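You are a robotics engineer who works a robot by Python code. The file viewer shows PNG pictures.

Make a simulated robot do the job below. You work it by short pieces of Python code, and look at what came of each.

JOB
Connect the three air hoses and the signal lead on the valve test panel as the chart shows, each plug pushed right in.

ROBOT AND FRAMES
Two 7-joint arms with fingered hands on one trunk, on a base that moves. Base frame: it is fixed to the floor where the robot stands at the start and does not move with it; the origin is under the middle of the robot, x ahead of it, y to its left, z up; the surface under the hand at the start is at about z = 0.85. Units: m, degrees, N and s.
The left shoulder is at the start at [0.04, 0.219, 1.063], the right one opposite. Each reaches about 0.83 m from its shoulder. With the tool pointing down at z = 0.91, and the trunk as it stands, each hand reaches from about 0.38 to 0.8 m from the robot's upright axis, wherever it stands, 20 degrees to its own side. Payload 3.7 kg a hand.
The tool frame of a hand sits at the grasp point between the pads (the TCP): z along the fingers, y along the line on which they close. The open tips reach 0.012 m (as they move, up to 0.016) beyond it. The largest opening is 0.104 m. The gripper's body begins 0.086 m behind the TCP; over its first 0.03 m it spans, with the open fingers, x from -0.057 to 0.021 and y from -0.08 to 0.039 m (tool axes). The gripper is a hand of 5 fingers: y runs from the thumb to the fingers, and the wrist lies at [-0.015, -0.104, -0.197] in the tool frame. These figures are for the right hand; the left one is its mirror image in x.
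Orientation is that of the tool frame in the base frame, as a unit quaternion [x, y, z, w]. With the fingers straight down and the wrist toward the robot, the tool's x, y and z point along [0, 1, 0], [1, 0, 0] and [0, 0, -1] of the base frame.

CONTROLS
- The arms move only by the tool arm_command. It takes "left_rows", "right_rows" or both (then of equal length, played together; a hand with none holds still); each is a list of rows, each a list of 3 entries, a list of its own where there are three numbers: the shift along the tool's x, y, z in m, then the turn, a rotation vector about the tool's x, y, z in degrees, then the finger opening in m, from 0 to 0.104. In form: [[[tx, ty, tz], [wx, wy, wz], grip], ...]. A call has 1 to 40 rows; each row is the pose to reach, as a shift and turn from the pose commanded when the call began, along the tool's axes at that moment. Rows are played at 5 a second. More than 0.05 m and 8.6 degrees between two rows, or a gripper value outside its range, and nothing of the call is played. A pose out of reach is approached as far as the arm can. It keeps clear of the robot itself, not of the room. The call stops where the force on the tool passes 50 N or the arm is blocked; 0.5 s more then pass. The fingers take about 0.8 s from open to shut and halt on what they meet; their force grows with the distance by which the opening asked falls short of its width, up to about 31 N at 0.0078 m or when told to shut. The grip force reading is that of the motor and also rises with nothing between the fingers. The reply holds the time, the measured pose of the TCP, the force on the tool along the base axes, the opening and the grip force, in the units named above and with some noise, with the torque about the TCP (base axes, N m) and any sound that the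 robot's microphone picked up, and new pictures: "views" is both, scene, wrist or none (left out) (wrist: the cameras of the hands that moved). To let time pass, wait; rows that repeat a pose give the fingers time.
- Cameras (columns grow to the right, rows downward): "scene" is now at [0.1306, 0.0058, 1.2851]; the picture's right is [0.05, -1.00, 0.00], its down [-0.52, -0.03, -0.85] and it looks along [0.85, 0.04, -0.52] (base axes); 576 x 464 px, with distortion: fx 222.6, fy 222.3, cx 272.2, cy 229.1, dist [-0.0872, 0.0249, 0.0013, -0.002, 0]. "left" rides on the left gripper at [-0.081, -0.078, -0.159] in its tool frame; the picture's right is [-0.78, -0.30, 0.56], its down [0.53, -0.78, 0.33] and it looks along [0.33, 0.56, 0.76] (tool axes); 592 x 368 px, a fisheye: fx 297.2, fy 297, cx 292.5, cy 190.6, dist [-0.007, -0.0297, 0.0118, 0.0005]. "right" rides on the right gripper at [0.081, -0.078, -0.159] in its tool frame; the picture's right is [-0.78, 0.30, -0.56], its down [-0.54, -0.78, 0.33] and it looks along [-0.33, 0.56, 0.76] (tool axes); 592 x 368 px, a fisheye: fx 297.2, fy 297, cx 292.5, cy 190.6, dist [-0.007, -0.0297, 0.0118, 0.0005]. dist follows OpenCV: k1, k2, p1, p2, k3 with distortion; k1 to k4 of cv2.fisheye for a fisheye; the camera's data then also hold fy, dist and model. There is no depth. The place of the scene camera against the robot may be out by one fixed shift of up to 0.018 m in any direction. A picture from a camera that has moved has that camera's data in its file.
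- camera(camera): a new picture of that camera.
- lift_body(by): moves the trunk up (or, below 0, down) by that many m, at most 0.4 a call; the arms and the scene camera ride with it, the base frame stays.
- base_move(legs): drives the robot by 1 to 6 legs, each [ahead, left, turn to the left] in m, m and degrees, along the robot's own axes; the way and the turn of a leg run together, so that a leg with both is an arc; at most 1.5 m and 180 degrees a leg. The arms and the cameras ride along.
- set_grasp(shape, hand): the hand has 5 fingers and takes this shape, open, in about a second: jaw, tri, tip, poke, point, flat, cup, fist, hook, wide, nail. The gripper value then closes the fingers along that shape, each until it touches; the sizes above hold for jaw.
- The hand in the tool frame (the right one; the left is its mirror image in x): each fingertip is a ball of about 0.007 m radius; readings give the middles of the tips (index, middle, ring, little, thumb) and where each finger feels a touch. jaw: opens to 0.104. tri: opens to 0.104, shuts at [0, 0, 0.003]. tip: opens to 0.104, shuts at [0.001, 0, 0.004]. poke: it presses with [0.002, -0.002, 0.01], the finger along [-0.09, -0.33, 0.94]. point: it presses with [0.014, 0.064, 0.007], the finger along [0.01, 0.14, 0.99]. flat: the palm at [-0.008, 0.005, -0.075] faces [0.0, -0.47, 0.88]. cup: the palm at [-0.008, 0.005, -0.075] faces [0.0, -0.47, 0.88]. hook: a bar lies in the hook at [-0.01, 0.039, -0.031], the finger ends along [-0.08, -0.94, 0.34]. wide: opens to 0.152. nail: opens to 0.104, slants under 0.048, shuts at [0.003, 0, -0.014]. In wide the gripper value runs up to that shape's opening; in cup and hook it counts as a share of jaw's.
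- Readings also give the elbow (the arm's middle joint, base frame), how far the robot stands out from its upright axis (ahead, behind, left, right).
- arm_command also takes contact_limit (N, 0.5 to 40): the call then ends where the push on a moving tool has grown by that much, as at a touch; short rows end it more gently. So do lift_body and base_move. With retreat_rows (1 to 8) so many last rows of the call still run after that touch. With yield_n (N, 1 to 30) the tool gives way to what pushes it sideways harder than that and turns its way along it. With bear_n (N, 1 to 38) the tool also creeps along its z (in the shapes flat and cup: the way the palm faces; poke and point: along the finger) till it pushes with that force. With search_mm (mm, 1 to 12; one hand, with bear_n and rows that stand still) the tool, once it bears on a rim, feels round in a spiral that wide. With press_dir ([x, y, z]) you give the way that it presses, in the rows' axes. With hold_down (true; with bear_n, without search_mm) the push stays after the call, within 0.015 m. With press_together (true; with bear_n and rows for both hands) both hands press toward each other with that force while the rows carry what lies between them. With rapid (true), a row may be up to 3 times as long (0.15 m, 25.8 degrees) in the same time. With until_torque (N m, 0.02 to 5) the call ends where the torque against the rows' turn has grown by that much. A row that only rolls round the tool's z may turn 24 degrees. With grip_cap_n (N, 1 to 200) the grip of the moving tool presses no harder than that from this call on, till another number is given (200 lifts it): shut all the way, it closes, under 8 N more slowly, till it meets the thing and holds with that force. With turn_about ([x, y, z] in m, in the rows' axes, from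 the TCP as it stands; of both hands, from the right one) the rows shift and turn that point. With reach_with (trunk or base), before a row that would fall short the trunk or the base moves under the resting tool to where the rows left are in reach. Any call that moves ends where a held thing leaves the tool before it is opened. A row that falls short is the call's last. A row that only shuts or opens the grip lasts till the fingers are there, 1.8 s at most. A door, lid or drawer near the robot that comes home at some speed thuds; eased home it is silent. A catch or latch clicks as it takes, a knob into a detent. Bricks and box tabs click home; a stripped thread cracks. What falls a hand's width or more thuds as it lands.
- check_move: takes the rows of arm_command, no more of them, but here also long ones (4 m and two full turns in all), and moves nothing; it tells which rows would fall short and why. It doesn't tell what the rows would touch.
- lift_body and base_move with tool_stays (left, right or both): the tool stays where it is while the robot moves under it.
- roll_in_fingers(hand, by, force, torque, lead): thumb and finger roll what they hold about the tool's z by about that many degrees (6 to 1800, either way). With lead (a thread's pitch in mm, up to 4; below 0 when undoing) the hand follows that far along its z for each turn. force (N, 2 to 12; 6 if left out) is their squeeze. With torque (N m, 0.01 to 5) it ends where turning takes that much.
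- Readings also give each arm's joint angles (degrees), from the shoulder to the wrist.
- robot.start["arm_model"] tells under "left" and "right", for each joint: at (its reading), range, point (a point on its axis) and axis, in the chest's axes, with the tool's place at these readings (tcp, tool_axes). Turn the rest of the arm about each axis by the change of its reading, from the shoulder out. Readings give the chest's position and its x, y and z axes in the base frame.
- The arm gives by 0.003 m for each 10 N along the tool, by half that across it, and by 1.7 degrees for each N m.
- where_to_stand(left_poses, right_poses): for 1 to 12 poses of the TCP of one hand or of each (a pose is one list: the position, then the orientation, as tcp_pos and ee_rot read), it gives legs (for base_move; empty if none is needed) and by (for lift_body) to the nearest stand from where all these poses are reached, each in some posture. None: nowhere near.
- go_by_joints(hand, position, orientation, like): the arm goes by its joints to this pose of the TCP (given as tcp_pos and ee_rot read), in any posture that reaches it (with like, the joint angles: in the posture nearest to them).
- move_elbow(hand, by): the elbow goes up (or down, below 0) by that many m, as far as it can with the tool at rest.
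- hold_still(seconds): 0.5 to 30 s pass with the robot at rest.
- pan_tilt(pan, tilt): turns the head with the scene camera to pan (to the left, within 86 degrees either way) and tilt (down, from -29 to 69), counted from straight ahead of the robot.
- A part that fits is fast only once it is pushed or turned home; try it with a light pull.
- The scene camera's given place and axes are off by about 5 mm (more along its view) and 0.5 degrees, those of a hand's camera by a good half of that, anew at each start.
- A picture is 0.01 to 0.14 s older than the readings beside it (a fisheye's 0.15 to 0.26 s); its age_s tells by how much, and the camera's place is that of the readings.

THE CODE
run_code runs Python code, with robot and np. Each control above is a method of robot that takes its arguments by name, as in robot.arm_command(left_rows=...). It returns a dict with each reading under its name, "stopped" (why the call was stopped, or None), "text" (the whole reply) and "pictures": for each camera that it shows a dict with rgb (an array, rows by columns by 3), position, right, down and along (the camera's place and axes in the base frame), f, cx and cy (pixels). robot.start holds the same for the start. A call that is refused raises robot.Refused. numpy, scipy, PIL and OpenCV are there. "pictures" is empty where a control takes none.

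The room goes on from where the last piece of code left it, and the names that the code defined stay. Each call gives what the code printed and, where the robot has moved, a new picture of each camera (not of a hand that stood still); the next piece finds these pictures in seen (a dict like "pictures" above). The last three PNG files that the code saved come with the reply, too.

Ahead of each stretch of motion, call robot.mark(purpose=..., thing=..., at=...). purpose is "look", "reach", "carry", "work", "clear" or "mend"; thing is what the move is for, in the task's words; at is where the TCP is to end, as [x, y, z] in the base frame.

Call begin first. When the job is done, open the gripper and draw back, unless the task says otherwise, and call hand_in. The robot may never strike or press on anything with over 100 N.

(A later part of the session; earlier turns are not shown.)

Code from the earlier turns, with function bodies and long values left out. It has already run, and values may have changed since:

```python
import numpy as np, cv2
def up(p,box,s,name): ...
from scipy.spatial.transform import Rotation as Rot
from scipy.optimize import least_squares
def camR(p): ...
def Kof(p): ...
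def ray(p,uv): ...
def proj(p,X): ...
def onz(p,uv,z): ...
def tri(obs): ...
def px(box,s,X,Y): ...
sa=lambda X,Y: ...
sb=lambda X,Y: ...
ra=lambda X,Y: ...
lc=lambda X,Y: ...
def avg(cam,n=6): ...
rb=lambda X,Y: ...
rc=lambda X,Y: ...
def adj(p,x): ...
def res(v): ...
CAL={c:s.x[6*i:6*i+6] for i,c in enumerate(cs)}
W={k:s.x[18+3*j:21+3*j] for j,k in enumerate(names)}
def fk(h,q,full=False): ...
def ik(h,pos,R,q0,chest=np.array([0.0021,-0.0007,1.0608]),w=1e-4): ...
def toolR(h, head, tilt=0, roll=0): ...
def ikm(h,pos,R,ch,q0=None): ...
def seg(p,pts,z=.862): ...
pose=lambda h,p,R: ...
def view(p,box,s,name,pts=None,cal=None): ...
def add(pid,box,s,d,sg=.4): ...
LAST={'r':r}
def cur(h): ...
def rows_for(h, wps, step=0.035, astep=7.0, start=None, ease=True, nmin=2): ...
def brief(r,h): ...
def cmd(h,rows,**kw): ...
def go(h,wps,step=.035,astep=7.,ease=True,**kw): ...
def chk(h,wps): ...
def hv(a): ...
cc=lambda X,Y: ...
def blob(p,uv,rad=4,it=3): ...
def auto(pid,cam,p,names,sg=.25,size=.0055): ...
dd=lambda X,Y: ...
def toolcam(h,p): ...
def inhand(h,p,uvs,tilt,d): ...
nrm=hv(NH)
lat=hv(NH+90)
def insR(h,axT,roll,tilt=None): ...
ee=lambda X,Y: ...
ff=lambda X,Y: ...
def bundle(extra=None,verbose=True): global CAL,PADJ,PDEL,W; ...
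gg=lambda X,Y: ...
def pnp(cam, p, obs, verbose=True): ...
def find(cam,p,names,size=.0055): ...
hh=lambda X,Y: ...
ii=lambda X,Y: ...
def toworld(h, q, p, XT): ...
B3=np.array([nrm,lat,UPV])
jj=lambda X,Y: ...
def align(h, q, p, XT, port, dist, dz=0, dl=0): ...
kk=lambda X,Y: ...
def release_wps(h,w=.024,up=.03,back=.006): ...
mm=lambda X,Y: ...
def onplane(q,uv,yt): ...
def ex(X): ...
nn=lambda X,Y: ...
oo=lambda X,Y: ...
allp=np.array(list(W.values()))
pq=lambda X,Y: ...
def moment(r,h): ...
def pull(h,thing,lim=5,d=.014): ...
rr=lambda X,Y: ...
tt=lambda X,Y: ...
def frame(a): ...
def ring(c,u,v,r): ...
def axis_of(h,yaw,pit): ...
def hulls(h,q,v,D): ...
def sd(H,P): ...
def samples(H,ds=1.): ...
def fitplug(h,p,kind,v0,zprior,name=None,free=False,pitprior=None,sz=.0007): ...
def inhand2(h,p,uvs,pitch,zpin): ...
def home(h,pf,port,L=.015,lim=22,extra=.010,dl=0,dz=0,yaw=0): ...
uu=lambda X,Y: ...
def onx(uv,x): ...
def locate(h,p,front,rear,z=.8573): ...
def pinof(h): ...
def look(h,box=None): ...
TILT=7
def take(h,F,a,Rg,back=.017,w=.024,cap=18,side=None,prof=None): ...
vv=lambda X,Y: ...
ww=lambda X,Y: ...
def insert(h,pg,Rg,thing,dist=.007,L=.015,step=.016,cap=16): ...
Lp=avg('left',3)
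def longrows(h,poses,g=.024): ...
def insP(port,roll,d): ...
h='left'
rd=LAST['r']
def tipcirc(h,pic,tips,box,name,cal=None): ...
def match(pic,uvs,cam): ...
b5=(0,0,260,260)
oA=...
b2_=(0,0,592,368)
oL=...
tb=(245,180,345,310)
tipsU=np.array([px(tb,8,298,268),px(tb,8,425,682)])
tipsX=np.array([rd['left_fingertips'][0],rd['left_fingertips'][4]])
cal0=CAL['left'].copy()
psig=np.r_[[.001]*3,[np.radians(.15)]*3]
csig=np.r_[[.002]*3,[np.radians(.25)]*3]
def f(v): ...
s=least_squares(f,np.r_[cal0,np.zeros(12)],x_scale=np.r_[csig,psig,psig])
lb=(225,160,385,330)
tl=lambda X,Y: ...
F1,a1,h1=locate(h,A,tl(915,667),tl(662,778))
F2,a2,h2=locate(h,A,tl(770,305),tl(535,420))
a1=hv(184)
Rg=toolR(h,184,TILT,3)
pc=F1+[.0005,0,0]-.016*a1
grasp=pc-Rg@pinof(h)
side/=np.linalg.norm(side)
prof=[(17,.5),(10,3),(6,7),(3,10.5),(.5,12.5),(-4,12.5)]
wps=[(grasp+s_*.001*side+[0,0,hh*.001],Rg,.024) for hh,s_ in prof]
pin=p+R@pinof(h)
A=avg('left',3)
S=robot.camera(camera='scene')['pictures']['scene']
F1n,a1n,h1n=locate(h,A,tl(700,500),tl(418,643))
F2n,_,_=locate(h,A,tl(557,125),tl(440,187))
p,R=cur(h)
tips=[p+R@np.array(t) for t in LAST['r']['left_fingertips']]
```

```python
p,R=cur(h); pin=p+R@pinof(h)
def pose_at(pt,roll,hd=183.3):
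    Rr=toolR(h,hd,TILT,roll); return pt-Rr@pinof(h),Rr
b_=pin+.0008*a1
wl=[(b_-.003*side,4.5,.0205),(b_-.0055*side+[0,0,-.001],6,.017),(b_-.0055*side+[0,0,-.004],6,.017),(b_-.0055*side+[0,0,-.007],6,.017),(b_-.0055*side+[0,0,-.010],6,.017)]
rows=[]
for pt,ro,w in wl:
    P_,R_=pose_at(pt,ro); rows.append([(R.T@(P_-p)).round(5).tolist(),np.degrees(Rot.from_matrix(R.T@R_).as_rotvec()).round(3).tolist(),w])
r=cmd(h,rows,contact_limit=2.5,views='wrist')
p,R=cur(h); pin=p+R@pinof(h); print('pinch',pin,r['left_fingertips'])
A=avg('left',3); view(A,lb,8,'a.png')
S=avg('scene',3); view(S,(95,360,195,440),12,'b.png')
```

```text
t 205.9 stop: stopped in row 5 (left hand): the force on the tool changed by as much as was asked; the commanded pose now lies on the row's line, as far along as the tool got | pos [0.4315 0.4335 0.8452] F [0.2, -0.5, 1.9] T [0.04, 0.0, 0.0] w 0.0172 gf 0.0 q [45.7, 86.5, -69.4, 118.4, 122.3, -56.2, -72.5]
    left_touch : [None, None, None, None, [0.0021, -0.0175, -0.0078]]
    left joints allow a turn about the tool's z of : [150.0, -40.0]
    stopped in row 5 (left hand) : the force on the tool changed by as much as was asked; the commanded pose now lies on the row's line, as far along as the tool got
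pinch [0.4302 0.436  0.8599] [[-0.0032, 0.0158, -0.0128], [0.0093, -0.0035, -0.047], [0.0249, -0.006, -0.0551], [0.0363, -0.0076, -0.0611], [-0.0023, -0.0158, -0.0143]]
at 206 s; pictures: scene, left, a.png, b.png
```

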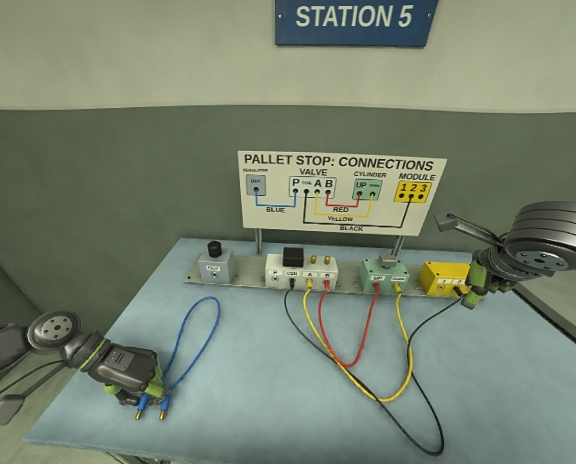

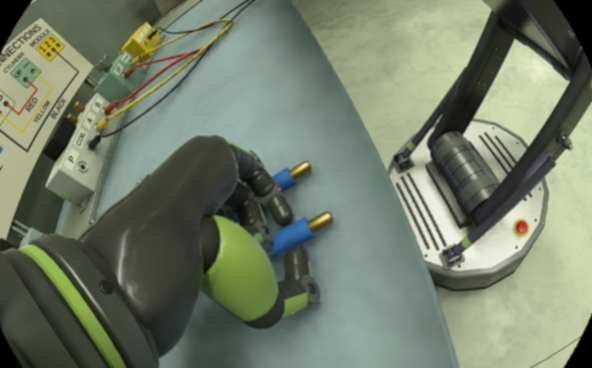

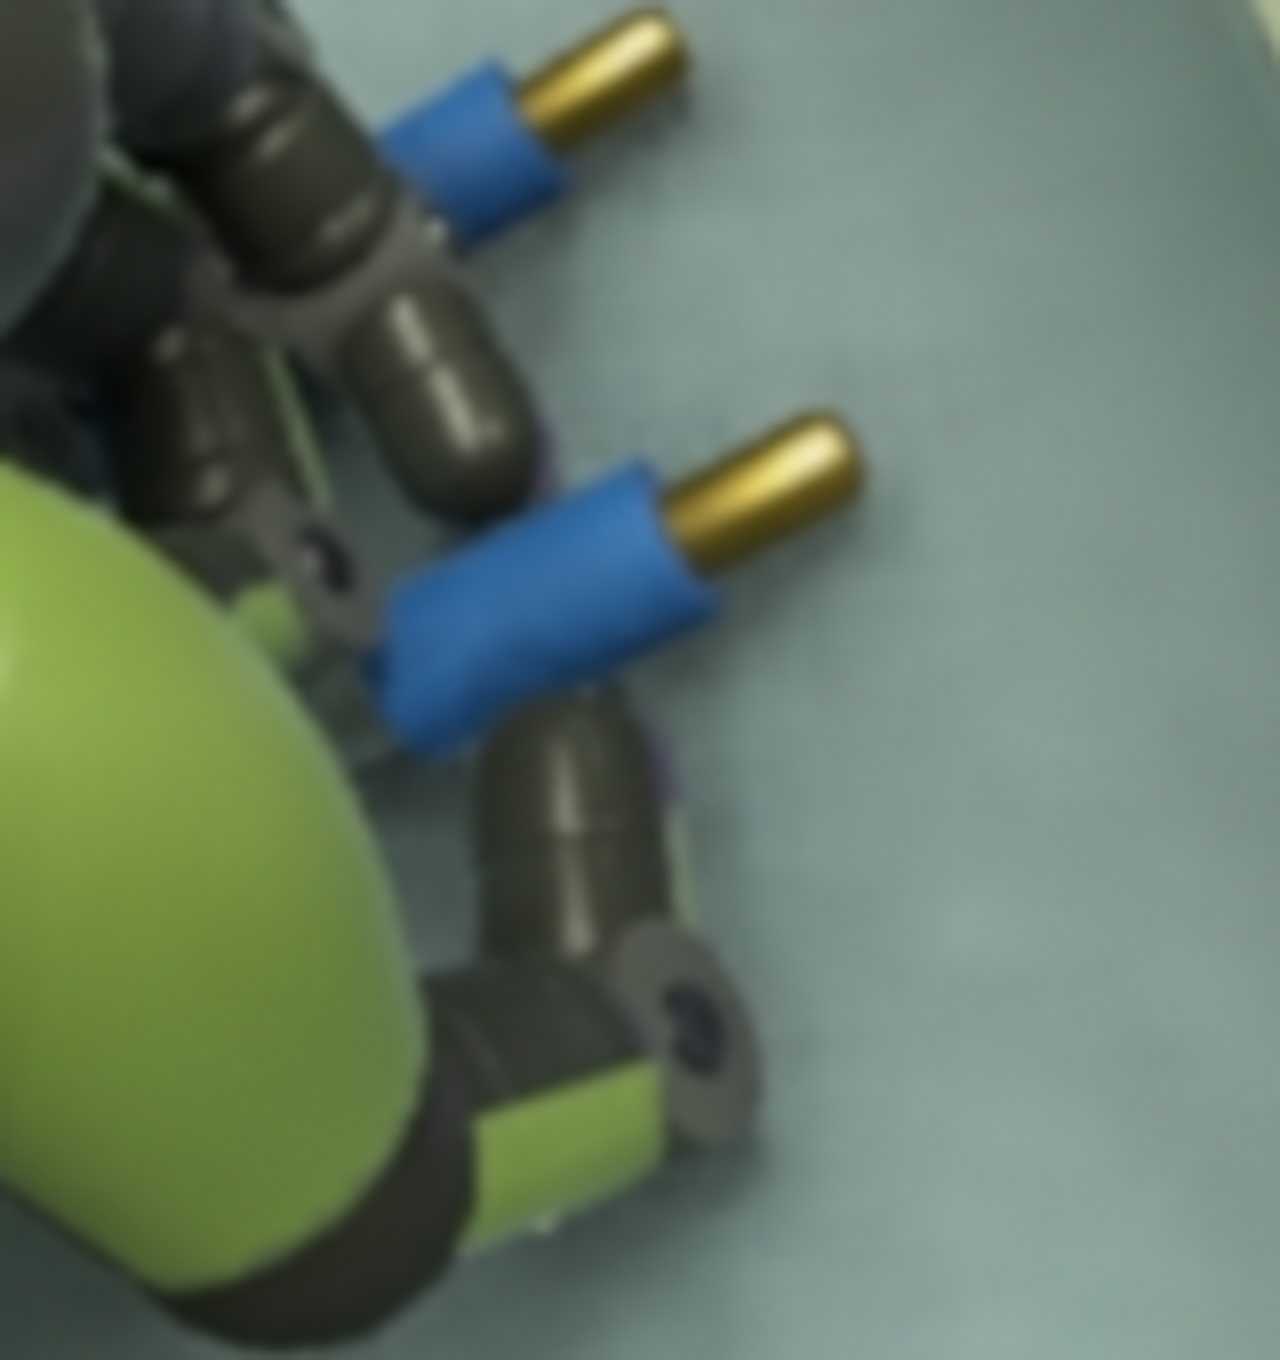

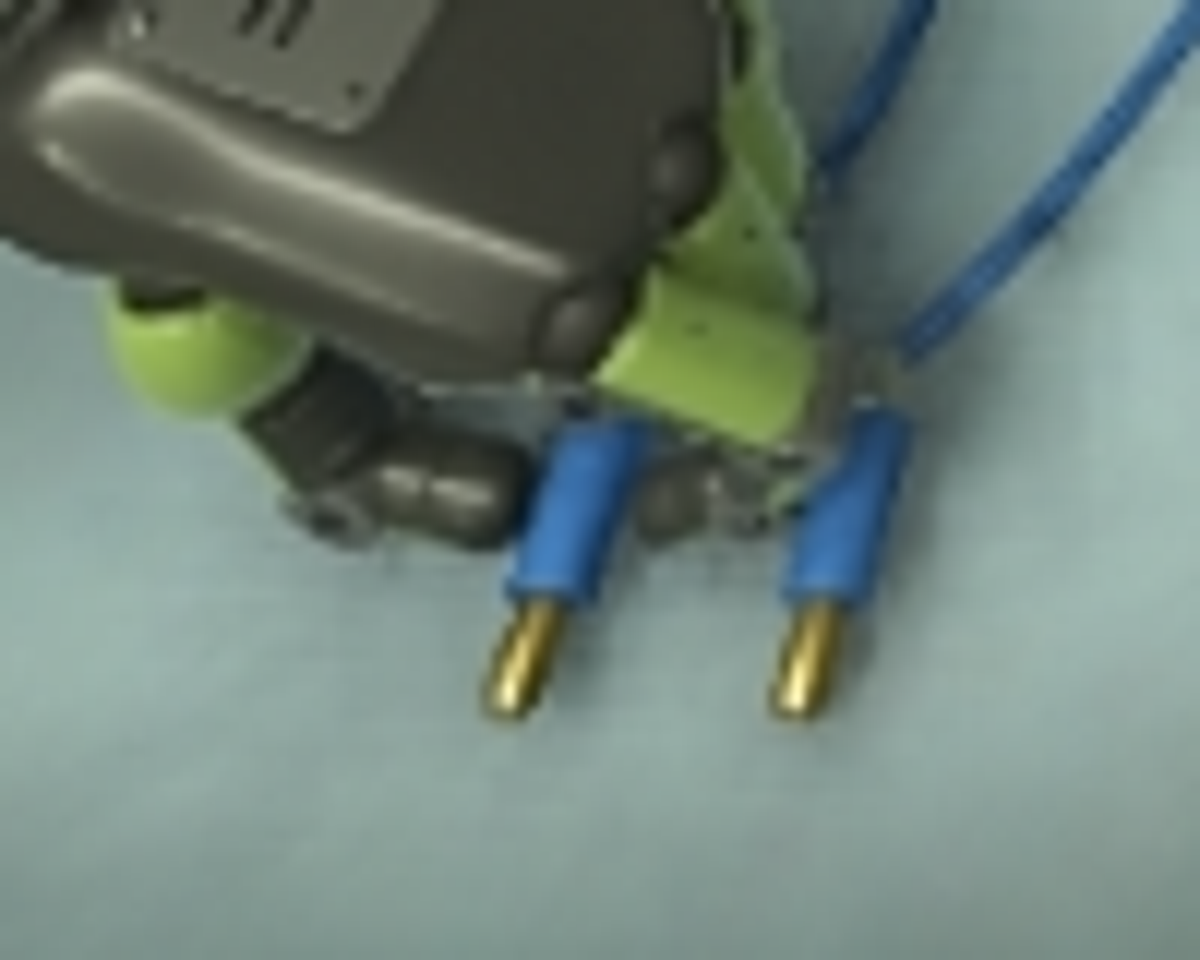

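```python
r=cmd(h,[[[0,0,0],[0,0,0],0.0]],grip_cap_n=16,views='wrist'); print(r[h+'_fingertips'])
A=avg('left',3); ib=(225,170,365,320); il=lambda X,Y:px(ib,8,X,Y); view(A,ib,8,'a.png')
S=avg('scene',3); view(S,(95,360,195,440),12,'b.png')
```

```text
t 207.0 stop: None | pos [0.432  0.4334 0.844 ] F [0.6, -0.6, 0.3] T [0.0, 0.02, 0.04] w 0.0091 gf 16.5 q [45.6, 86.4, -69.4, 118.3, 122.3, -56.1, -72.6]
    left_mean force : [-0.09, 0.3, 1.35]
    left_touch : [[-0.0043, 0.0068, -0.0138], None, None, None, [-0.0028, -0.0065, -0.0148]]
    right_mean force : [-0.23, 0.02, 0.11]
    left joints allow a turn about the tool's z of : [150.0, -40.0]
[[-0.0046, 0.0105, -0.0141], [0.0086, -0.0037, -0.052], [0.0246, -0.0074, -0.0598], [0.0358, -0.0072, -0.0661], [-0.0034, -0.0115, -0.0159]]
at 207 s; pictures: scene, left, a.png, b.png
```

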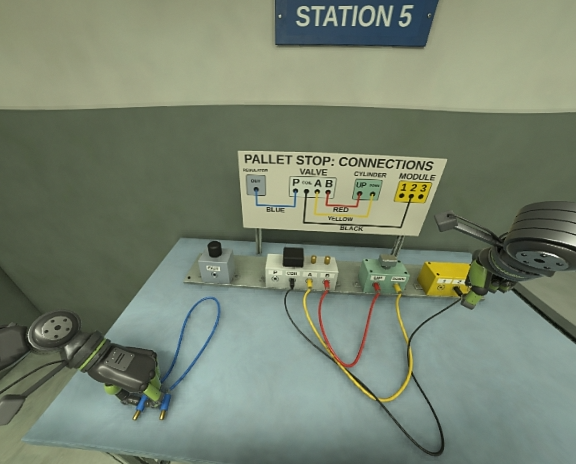

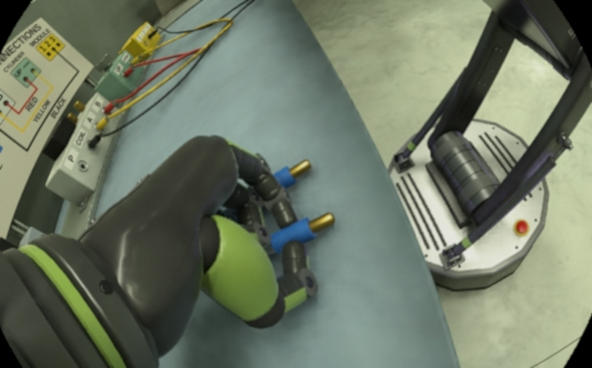

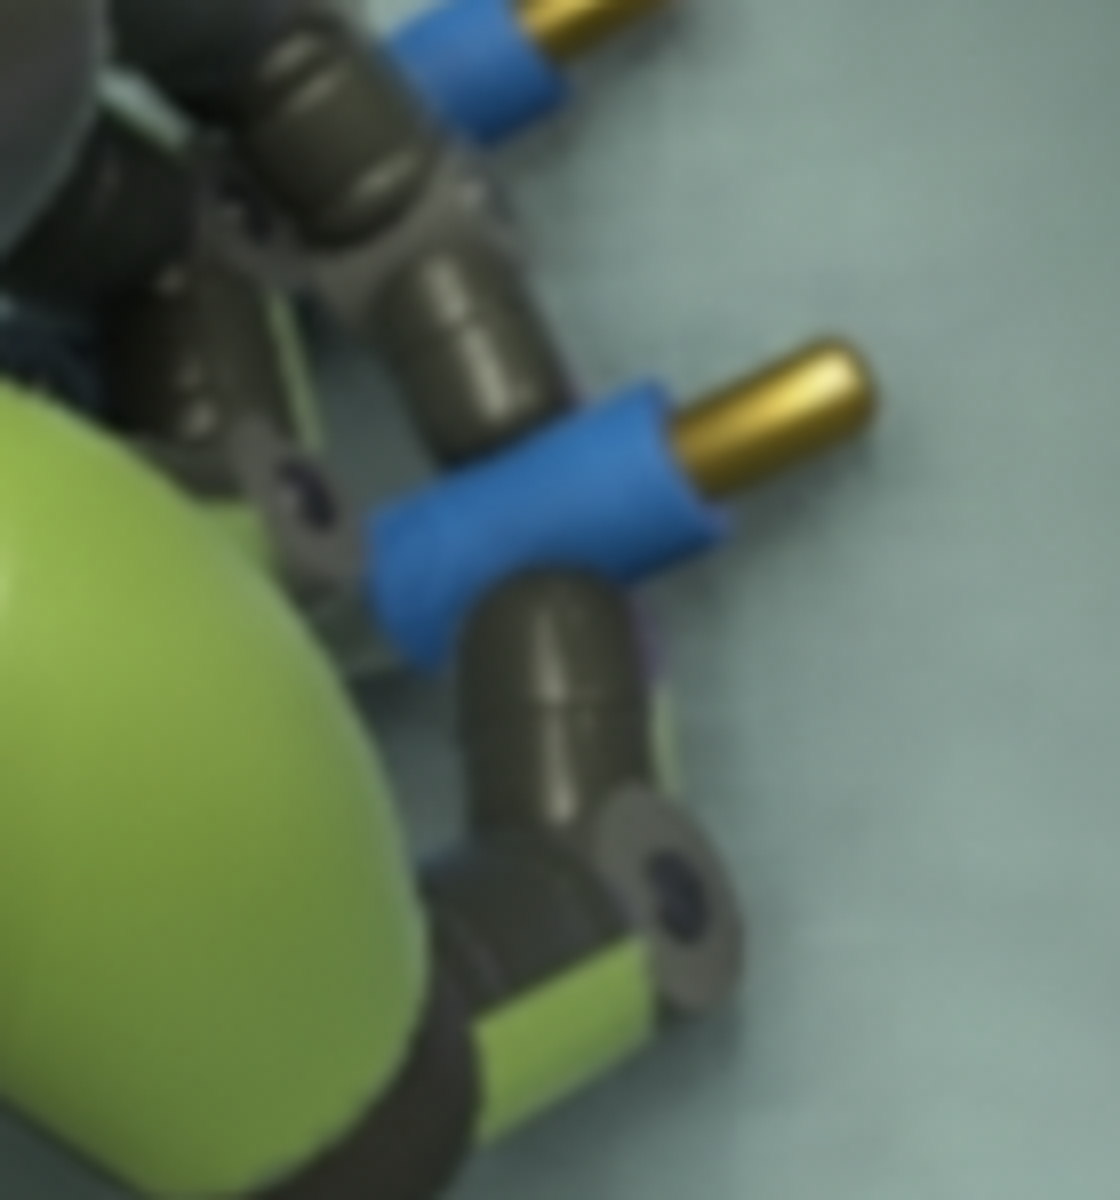

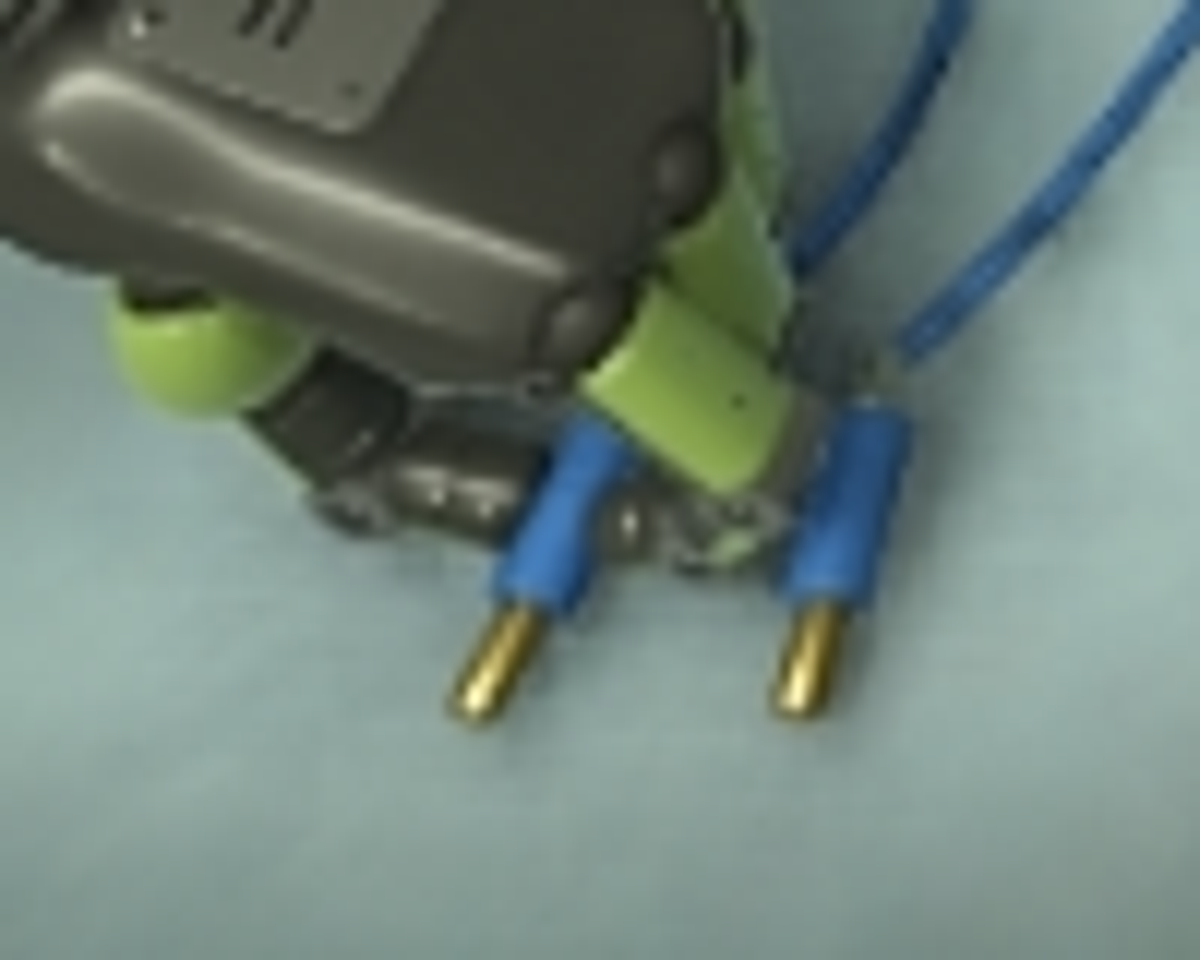

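```python
sb=(95,360,195,440); qS=adj(S,CAL['scene']); qL=adj(A,CAL['left'])
def tri2(o1,o2):
    (a,da),(b,db)=o1,o2; da=da/np.linalg.norm(da); db=db/np.linalg.norm(db)
    t=np.linalg.lstsq(np.c_[da,-db],b-a,rcond=None)[0]; P1=a+t[0]*da; P2=b+t[1]*db; return P1,np.linalg.norm(P1-P2)
res={}
for nm,ul,us in (('tip0',tl(848,436),px(sb,12,505,715)),('fr0',tl(680,535),px(sb,12,552,598)),('tip1',il(860,367),px(sb,12,470,720)),('fr1',il(690,457),px(sb,12,535,605)),('tw',tl(657,35),px(sb,12,795,715))):
    res[nm]=tri2(ray(qL,ul),ray(qS,us)); print(nm,res[nm][0].round(4),round(res[nm][1],4))
print('dtip',res['tip1'][0]-res['tip0'][0],'dfront',res['fr1'][0]-res['fr0'][0])
for pitch in (7,3,0,-3,-6):
    print(pitch); XT=inhand2(h,A,[il(862,366),il(690,457),il(392,597)],pitch,-.0146)
```

```text
tip0 [0.4021 0.4304 0.8547] 0.002
fr0 [0.4175 0.4314 0.854 ] 0.0022
tip1 [0.4006 0.4338 0.8581] 0.0015
fr1 [0.4162 0.4329 0.8555] 0.0019
tw [0.4067 0.3845 0.8554] 0.0003
dtip [-0.0014  0.0035  0.0033] dfront [-0.0013  0.0015  0.0015]
7
[[-0.0327 -0.0006 -0.011 ]
 [-0.018  -0.0005 -0.0128]
 [ 0.0087  0.0007 -0.016 ]] yaw -1.9 [0.0148 0.0269]
3
[[-0.0333 -0.0017 -0.013 ]
 [-0.0184 -0.0011 -0.0138]
 [ 0.0092  0.0012 -0.0152]] yaw -3.9 [0.015  0.0277]
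0
[[-0.0339 -0.0025 -0.0146]
 [-0.0188 -0.0015 -0.0146]
 [ 0.0096  0.0015 -0.0146]] yaw -5.4 [0.0151 0.0285]
-3
[[-0.0344 -0.0034 -0.0162]
 [-0.0191 -0.002  -0.0154]
 [ 0.01    0.0019 -0.0139]] yaw -6.8 [0.0154 0.0294]
-6
[[-0.0349 -0.0043 -0.018 ]
 [-0.0195 -0.0024 -0.0163]
 [ 0.0104  0.0023 -0.0132]] yaw -8.2 [0.0156 0.0304]
at 207 s; pictures: none, as the robot has not moved
```

```python
XT=inhand2(h,A,[il(862,366),il(690,457),il(392,597)],1,-.0146)
axT=(XT[0]-XT[-1])/np.linalg.norm(XT[0]-XT[-1]); tipT=XT[0]
Ri=insR(h,axT,-4); Ri=Rot.from_rotvec(-np.radians(3)*lat).as_matrix()@Ri
print('axis in world',Ri@axT, 'tool z',Ri[:,2])
pre=W['OUT']-.072*nrm-Ri@tipT
p,R=cur(h)
robot.mark(purpose='carry',thing='blue hose plug to regulator OUT',at=(W['OUT']-.006*nrm-Ri@tipT).tolist())
wps=[(p+[0,0,.024],R,0),(np.array([.475,.44,.895]),toolR(h,222,TILT,4),0),(np.array([.53,.43,.905]),toolR(h,270,6,3),0),(np.array([.595,.40,.90]),toolR(h,320,5,3),0),(pre,Ri,0)]
rows=rows_for(h,wps,.016,7); t=robot.check_move(left_rows=rows)['text']; print(len(rows),t[:200])
if t.startswith('every'):
    r=cmd(h,rows,grip_cap_n=16)
    A,Sx,b=look(h)
```

```text
[[-0.0337 -0.0023 -0.0141]
 [-0.0186 -0.0014 -0.0143]
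 [ 0.0094  0.0014 -0.0148]] yaw -4.9 [0.0151 0.0282]
axis in world [ 0.9975 -0.0477  0.0523] tool z [ 0.0731  0.0722 -0.9947]
30 every row is in reach
left fingertips at the last pose, as now bent (base frame): [[0.657, 0.381, 0.901], [0.64, 0.364, 0.938], [0.624, 0.36, 0.945], [0.612, 0.358, 0.949], [0.655, 0.359, 0.901]]
t 214.5 stop: None | pos [0.6529 0.3716 0.885 ] F [-0.2, 0.2, 0.1] T [-0.02, -0.01, -0.02] w 0.0079 gf 15.5 q [86.9, 26.8, -99.0, 90.3, 66.5, -115.4, 155.5]
    left_touch : [[-0.0029, 0.0057, -0.0135], None, None, None, [-0.0025, -0.0074, -0.0145]]
    left joints allow a turn about the tool's z of : [130.0, -20.0]
scene box (157, 249, 247, 339)
at 215 s; pictures: scene, left, a.png, b.png, c.png
```

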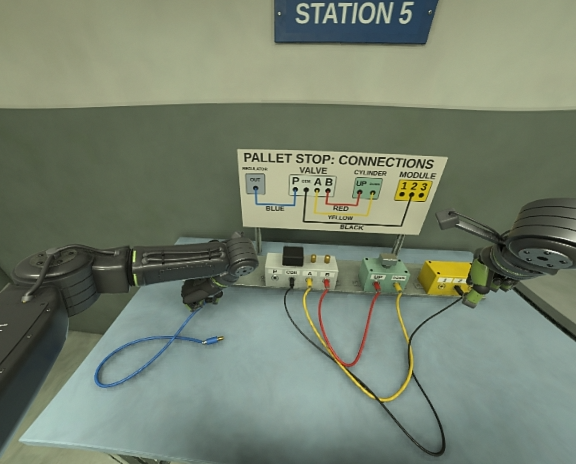

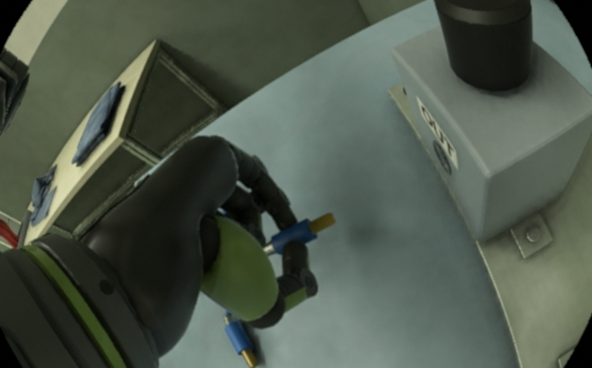

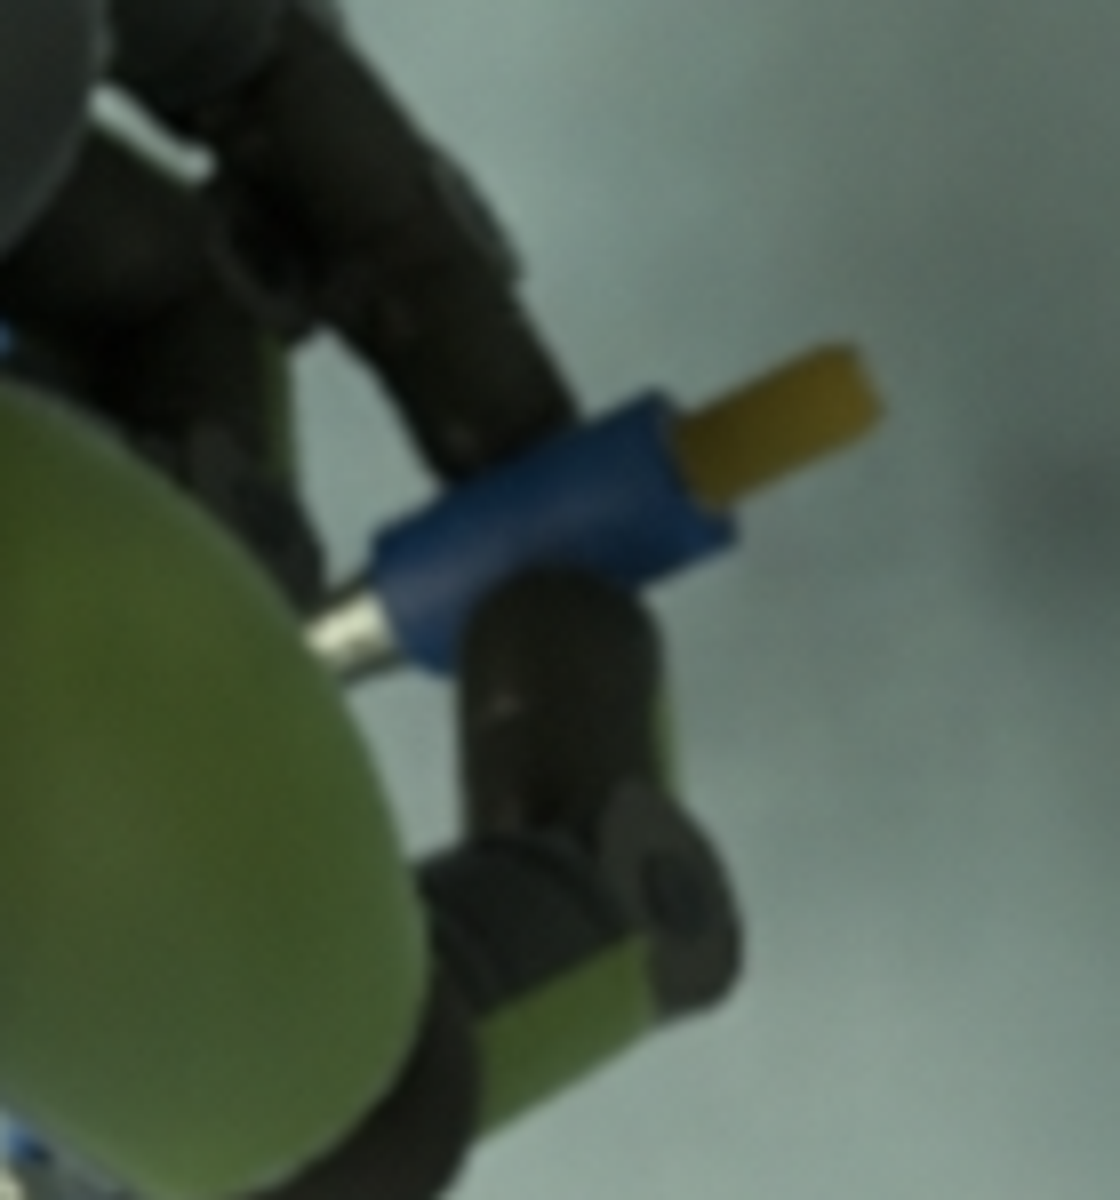

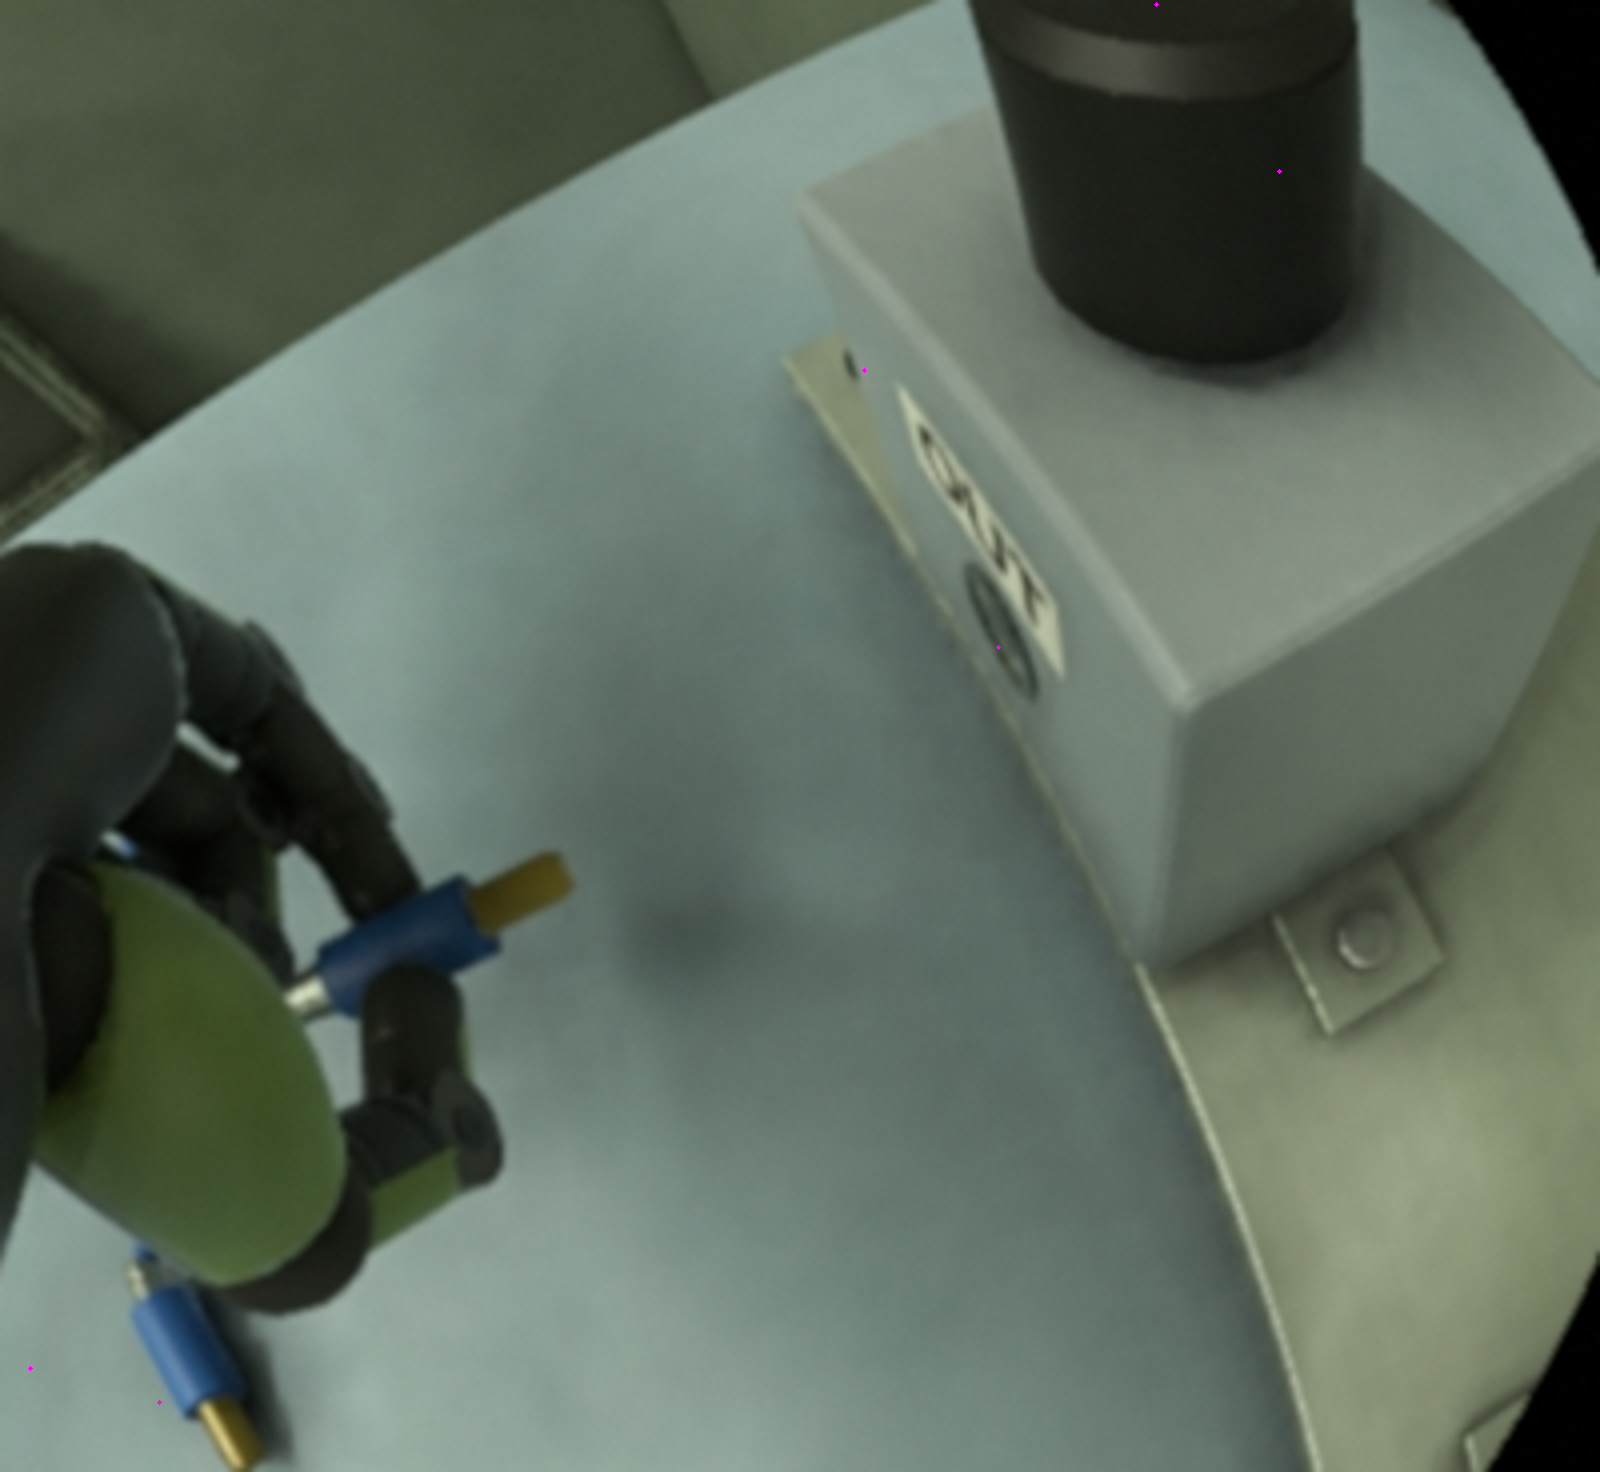

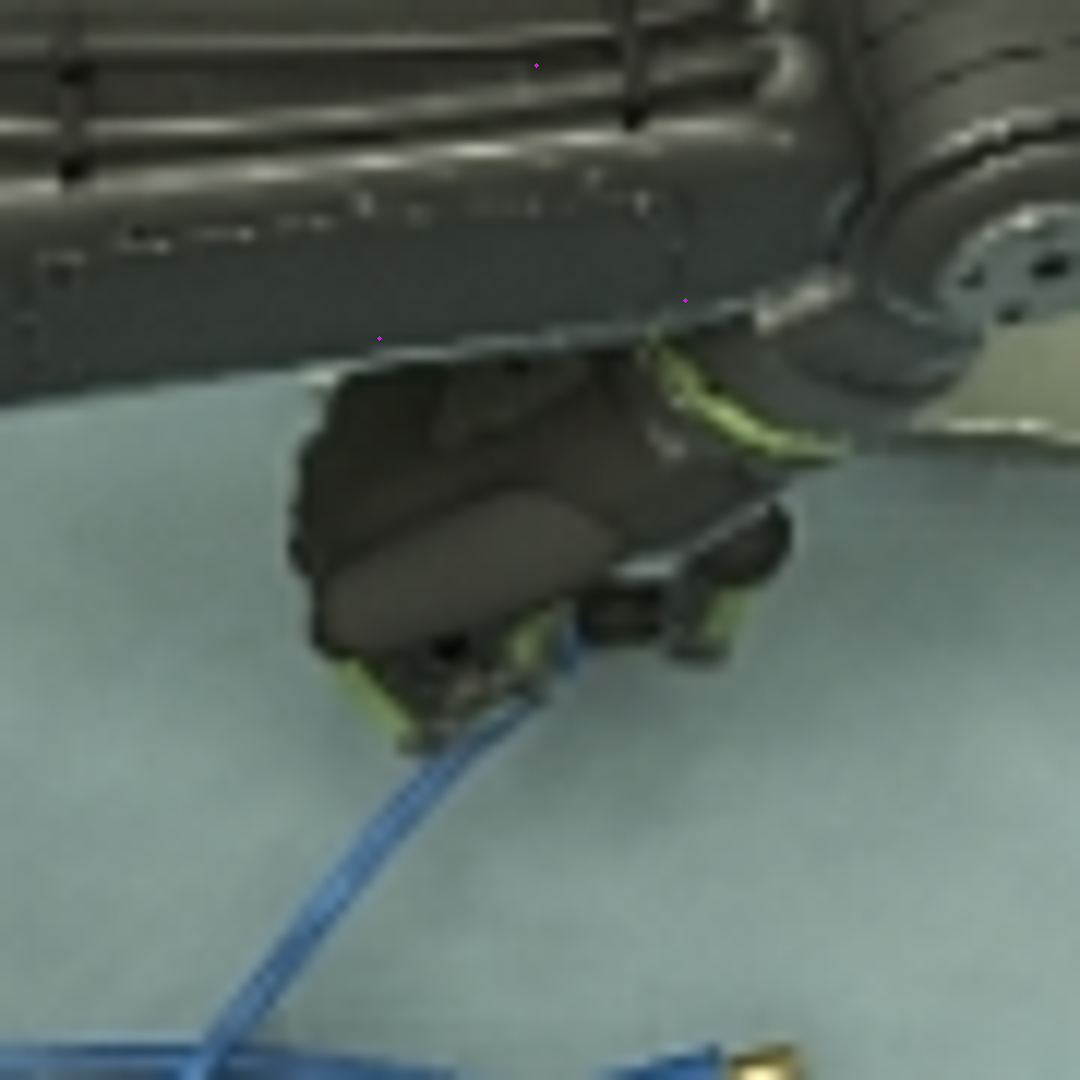

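```python
A=avg('left',6); S=avg('scene',6)
ob=(405,110,480,200); view(A,ob,12,'a.png',allp,CAL['left'])
A2=dict(A); A2['rgb']=np.clip(255*(np.array(A['rgb'])/255.)**.55,0,255).astype(np.uint8); view(A2,(255,195,345,275),14,'b.png')
S2=dict(S); S2['rgb']=np.clip(255*(np.array(S['rgb'])/255.)**.55,0,255).astype(np.uint8); view(S2,(190,285,225,315),30,'c.png')
print(LAST['r']['left_fingertips'],cur(h)[1].round(3),Ri.round(3),pre)
```

```text
[[-0.0046, 0.0105, -0.0141], [0.009, -0.0014, -0.0596], [0.0251, -0.0036, -0.0663], [0.0376, -0.0052, -0.0709], [-0.0034, -0.0115, -0.0159]] [[-0.996 -0.047  0.078]
 [-0.041  0.997  0.07 ]
 [-0.081  0.066 -0.994]] [[-0.996 -0.041  0.073]
 [-0.036  0.997  0.072]
 [-0.076  0.069 -0.995]] [0.6526 0.3717 0.8845]
at 215 s; pictures: a.png, b.png, c.png
```

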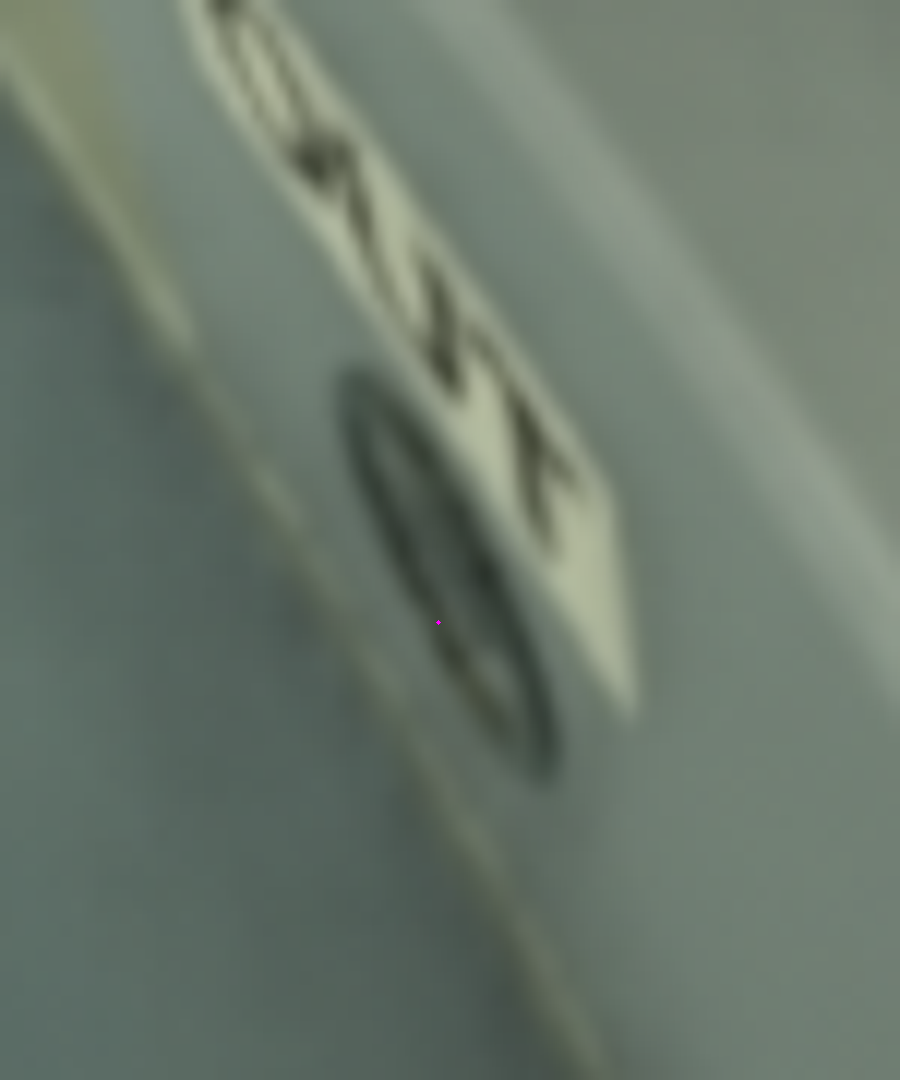

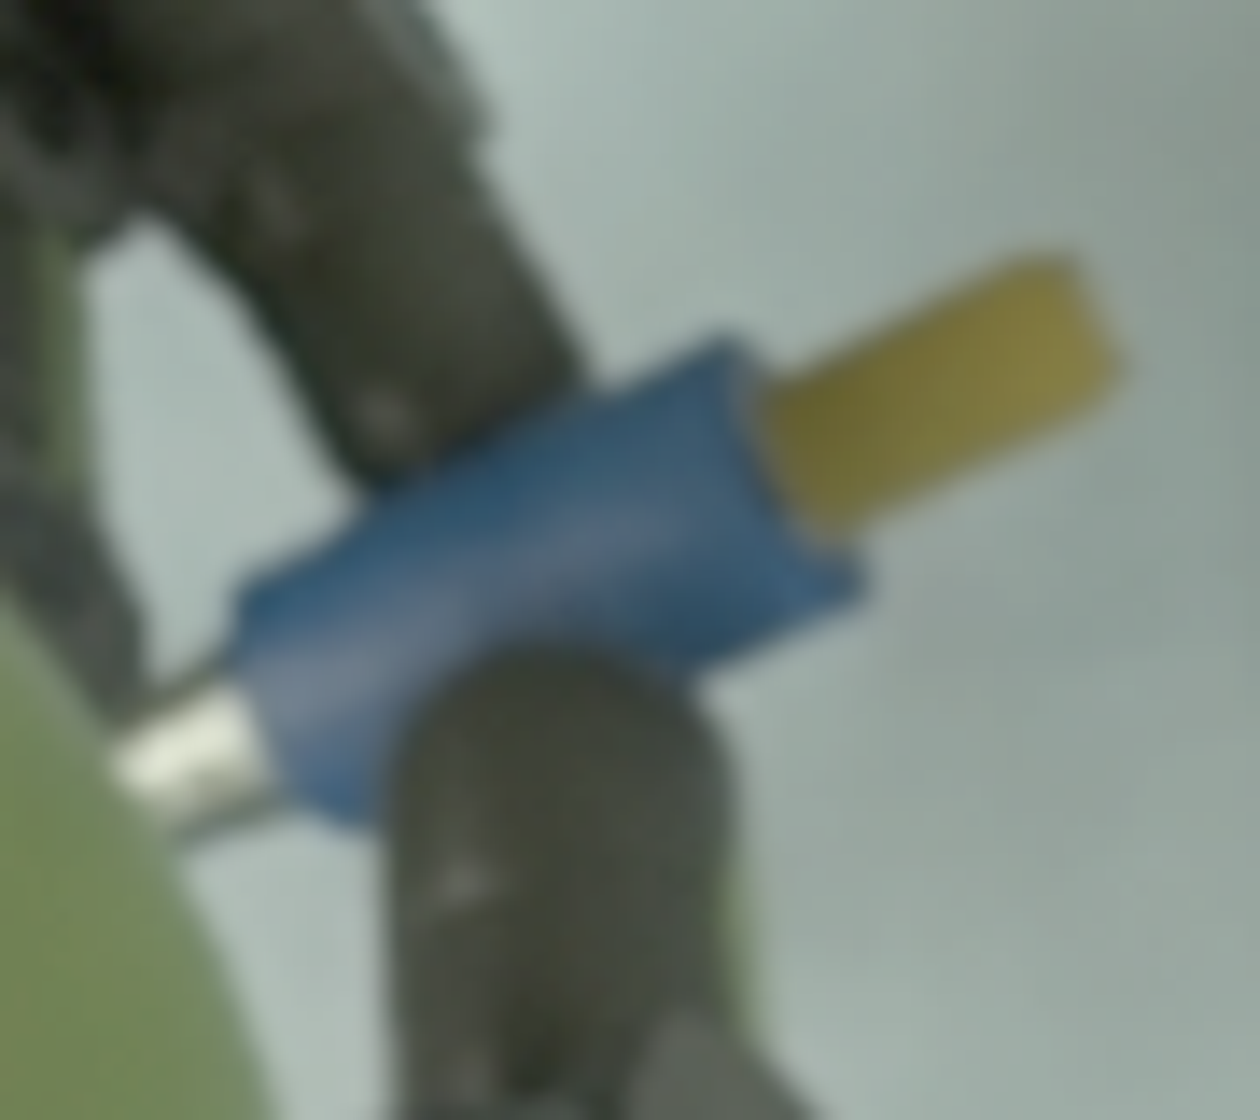

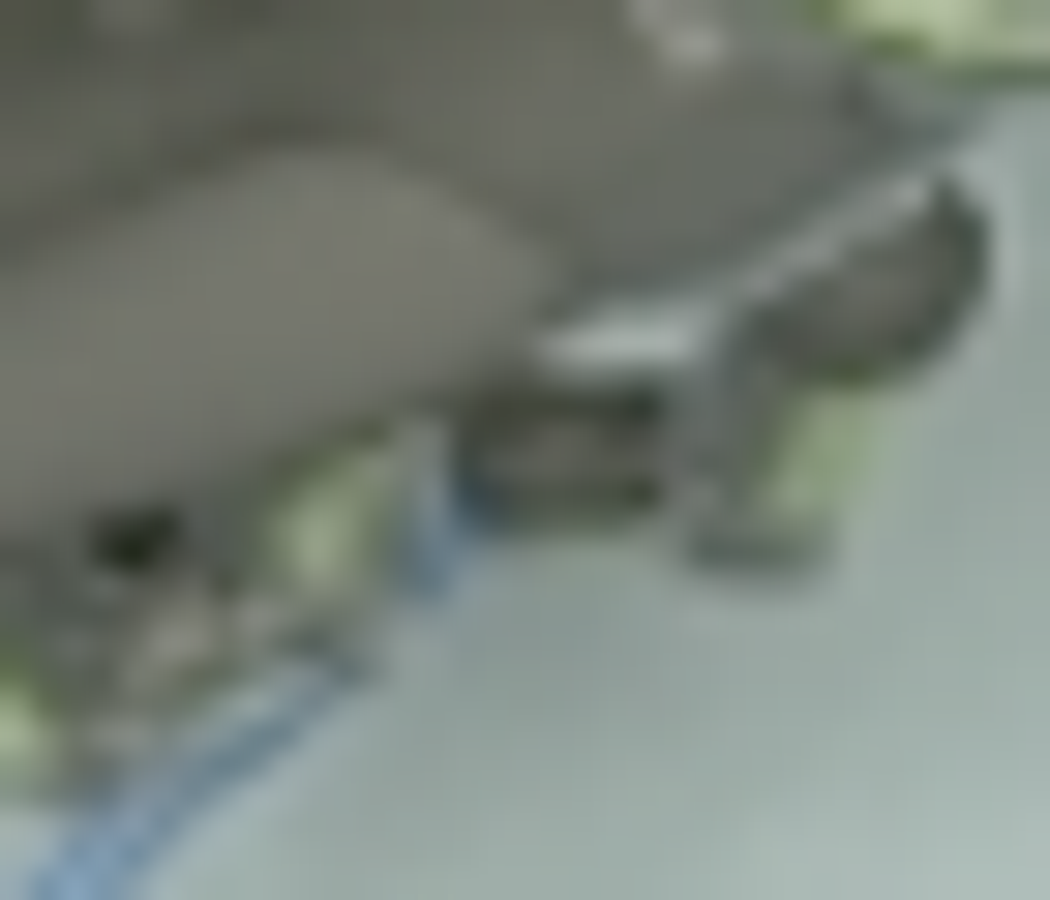

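```python
q=adj(A,CAL['left']); Pn=onz(q,px(ob,12,446,573),W['OUT'][2]); print(Pn, B3@(Pn-W['OUT']))
OUT0=W['OUT'].copy(); W['OUT']=Pn
pb=(255,195,345,275)
X=inhand2(h,A,[px(pb,14,1090,308),px(pb,14,799,461),px(pb,14,294,708)],1.5,-.0145)
pg,Rg=align(h,q,A,X,'OUT',.006,dz=-.0003)
Rq=Rot.from_rotvec(-np.radians(4)*nrm).as_matrix()   # back to level roll, which frees joint 6
p0,R0=cur(h); tipw=W['OUT']-.006*nrm; Rg=Rq@Rg; pg=tipw+Rq@(pg-tipw)
print(pg,Rg.round(3))
print(robot.check_move(left_rows=longrows(h,[(pg,Rg),(pg+.03*nrm,Rg)],0))['text'][:200])
pic,pf,d=insert(h,pg,Rg,'blue hose plug into regulator OUT',dist=.006,L=.0155)
view(LAST['r']['pictures'][h],(230,120,430,330),5,'a.png')
```

```text
[0.7588 0.3682 0.9009] [0.0016 0.0022 0.    ]
[[-0.0333 -0.0028 -0.0137]
 [-0.0188 -0.002  -0.0141]
 [ 0.0082  0.0001 -0.0148]] yaw -4.0 [0.0145 0.0272]
tip now [-71.4  -3.6   0.1] axis [1.1 2.9]
[0.7177 0.3718 0.8863] [[-0.999 -0.023  0.026]
 [-0.023  1.     0.001]
 [-0.026  0.001 -1.   ]]
every row is in reach
left fingertips at the last pose, as now bent (base frame): [[0.751, 0.381, 0.901], [0.737, 0.368, 0.946], [0.721, 0.366, 0.952], [0.709, 0.365, 0.957], [0.751, 0.359, 0.903]]
t 216.5 stop: None | pos [0.7193 0.3727 0.8868] F [0.7, 0.2, -0.4] T [0.02, -0.02, 0.0] w 0.0079 gf 16.2 q [90.3, 19.9, -104.4, 69.0, 70.9, -104.9, 140.4]
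    left_touch : [[-0.0028, 0.0054, -0.0128], None, None, None, [-0.0033, -0.0069, -0.0156]]
    left joints allow a turn about the tool's z of : [120.0, -50.0]
off aim [1.6 1.  0.5]
t 217.9 stop: stopped in row 4 (left hand): the force on the tool changed by as much as was asked; the commanded pose now lies on the row's line, as far along as the tool got | pos [0.7269 0.3707 0.885 ] F [-1.9, 1.6, 0.7] T [-0.02, -0.04, 0.0] w 0.0081 gf 15.8 q [89.7, 18.4, -104.2, 65.7, 70.3, -104.4, 138.9]
    left_touch : [[-0.0038, 0.0061, -0.0126], None, None, None, [-0.0029, -0.0067, -0.015]]
    left joints allow a turn about the tool's z of : [120.0, -50.0]
    stopped in row 4 (left hand) : the force on the tool changed by as much as was asked; the commanded pose now lies on the row's line, as far along as the tool got
depth [ 3.3 -0.6 -1.3]
at 218 s; pictures: scene, left, a.png
```

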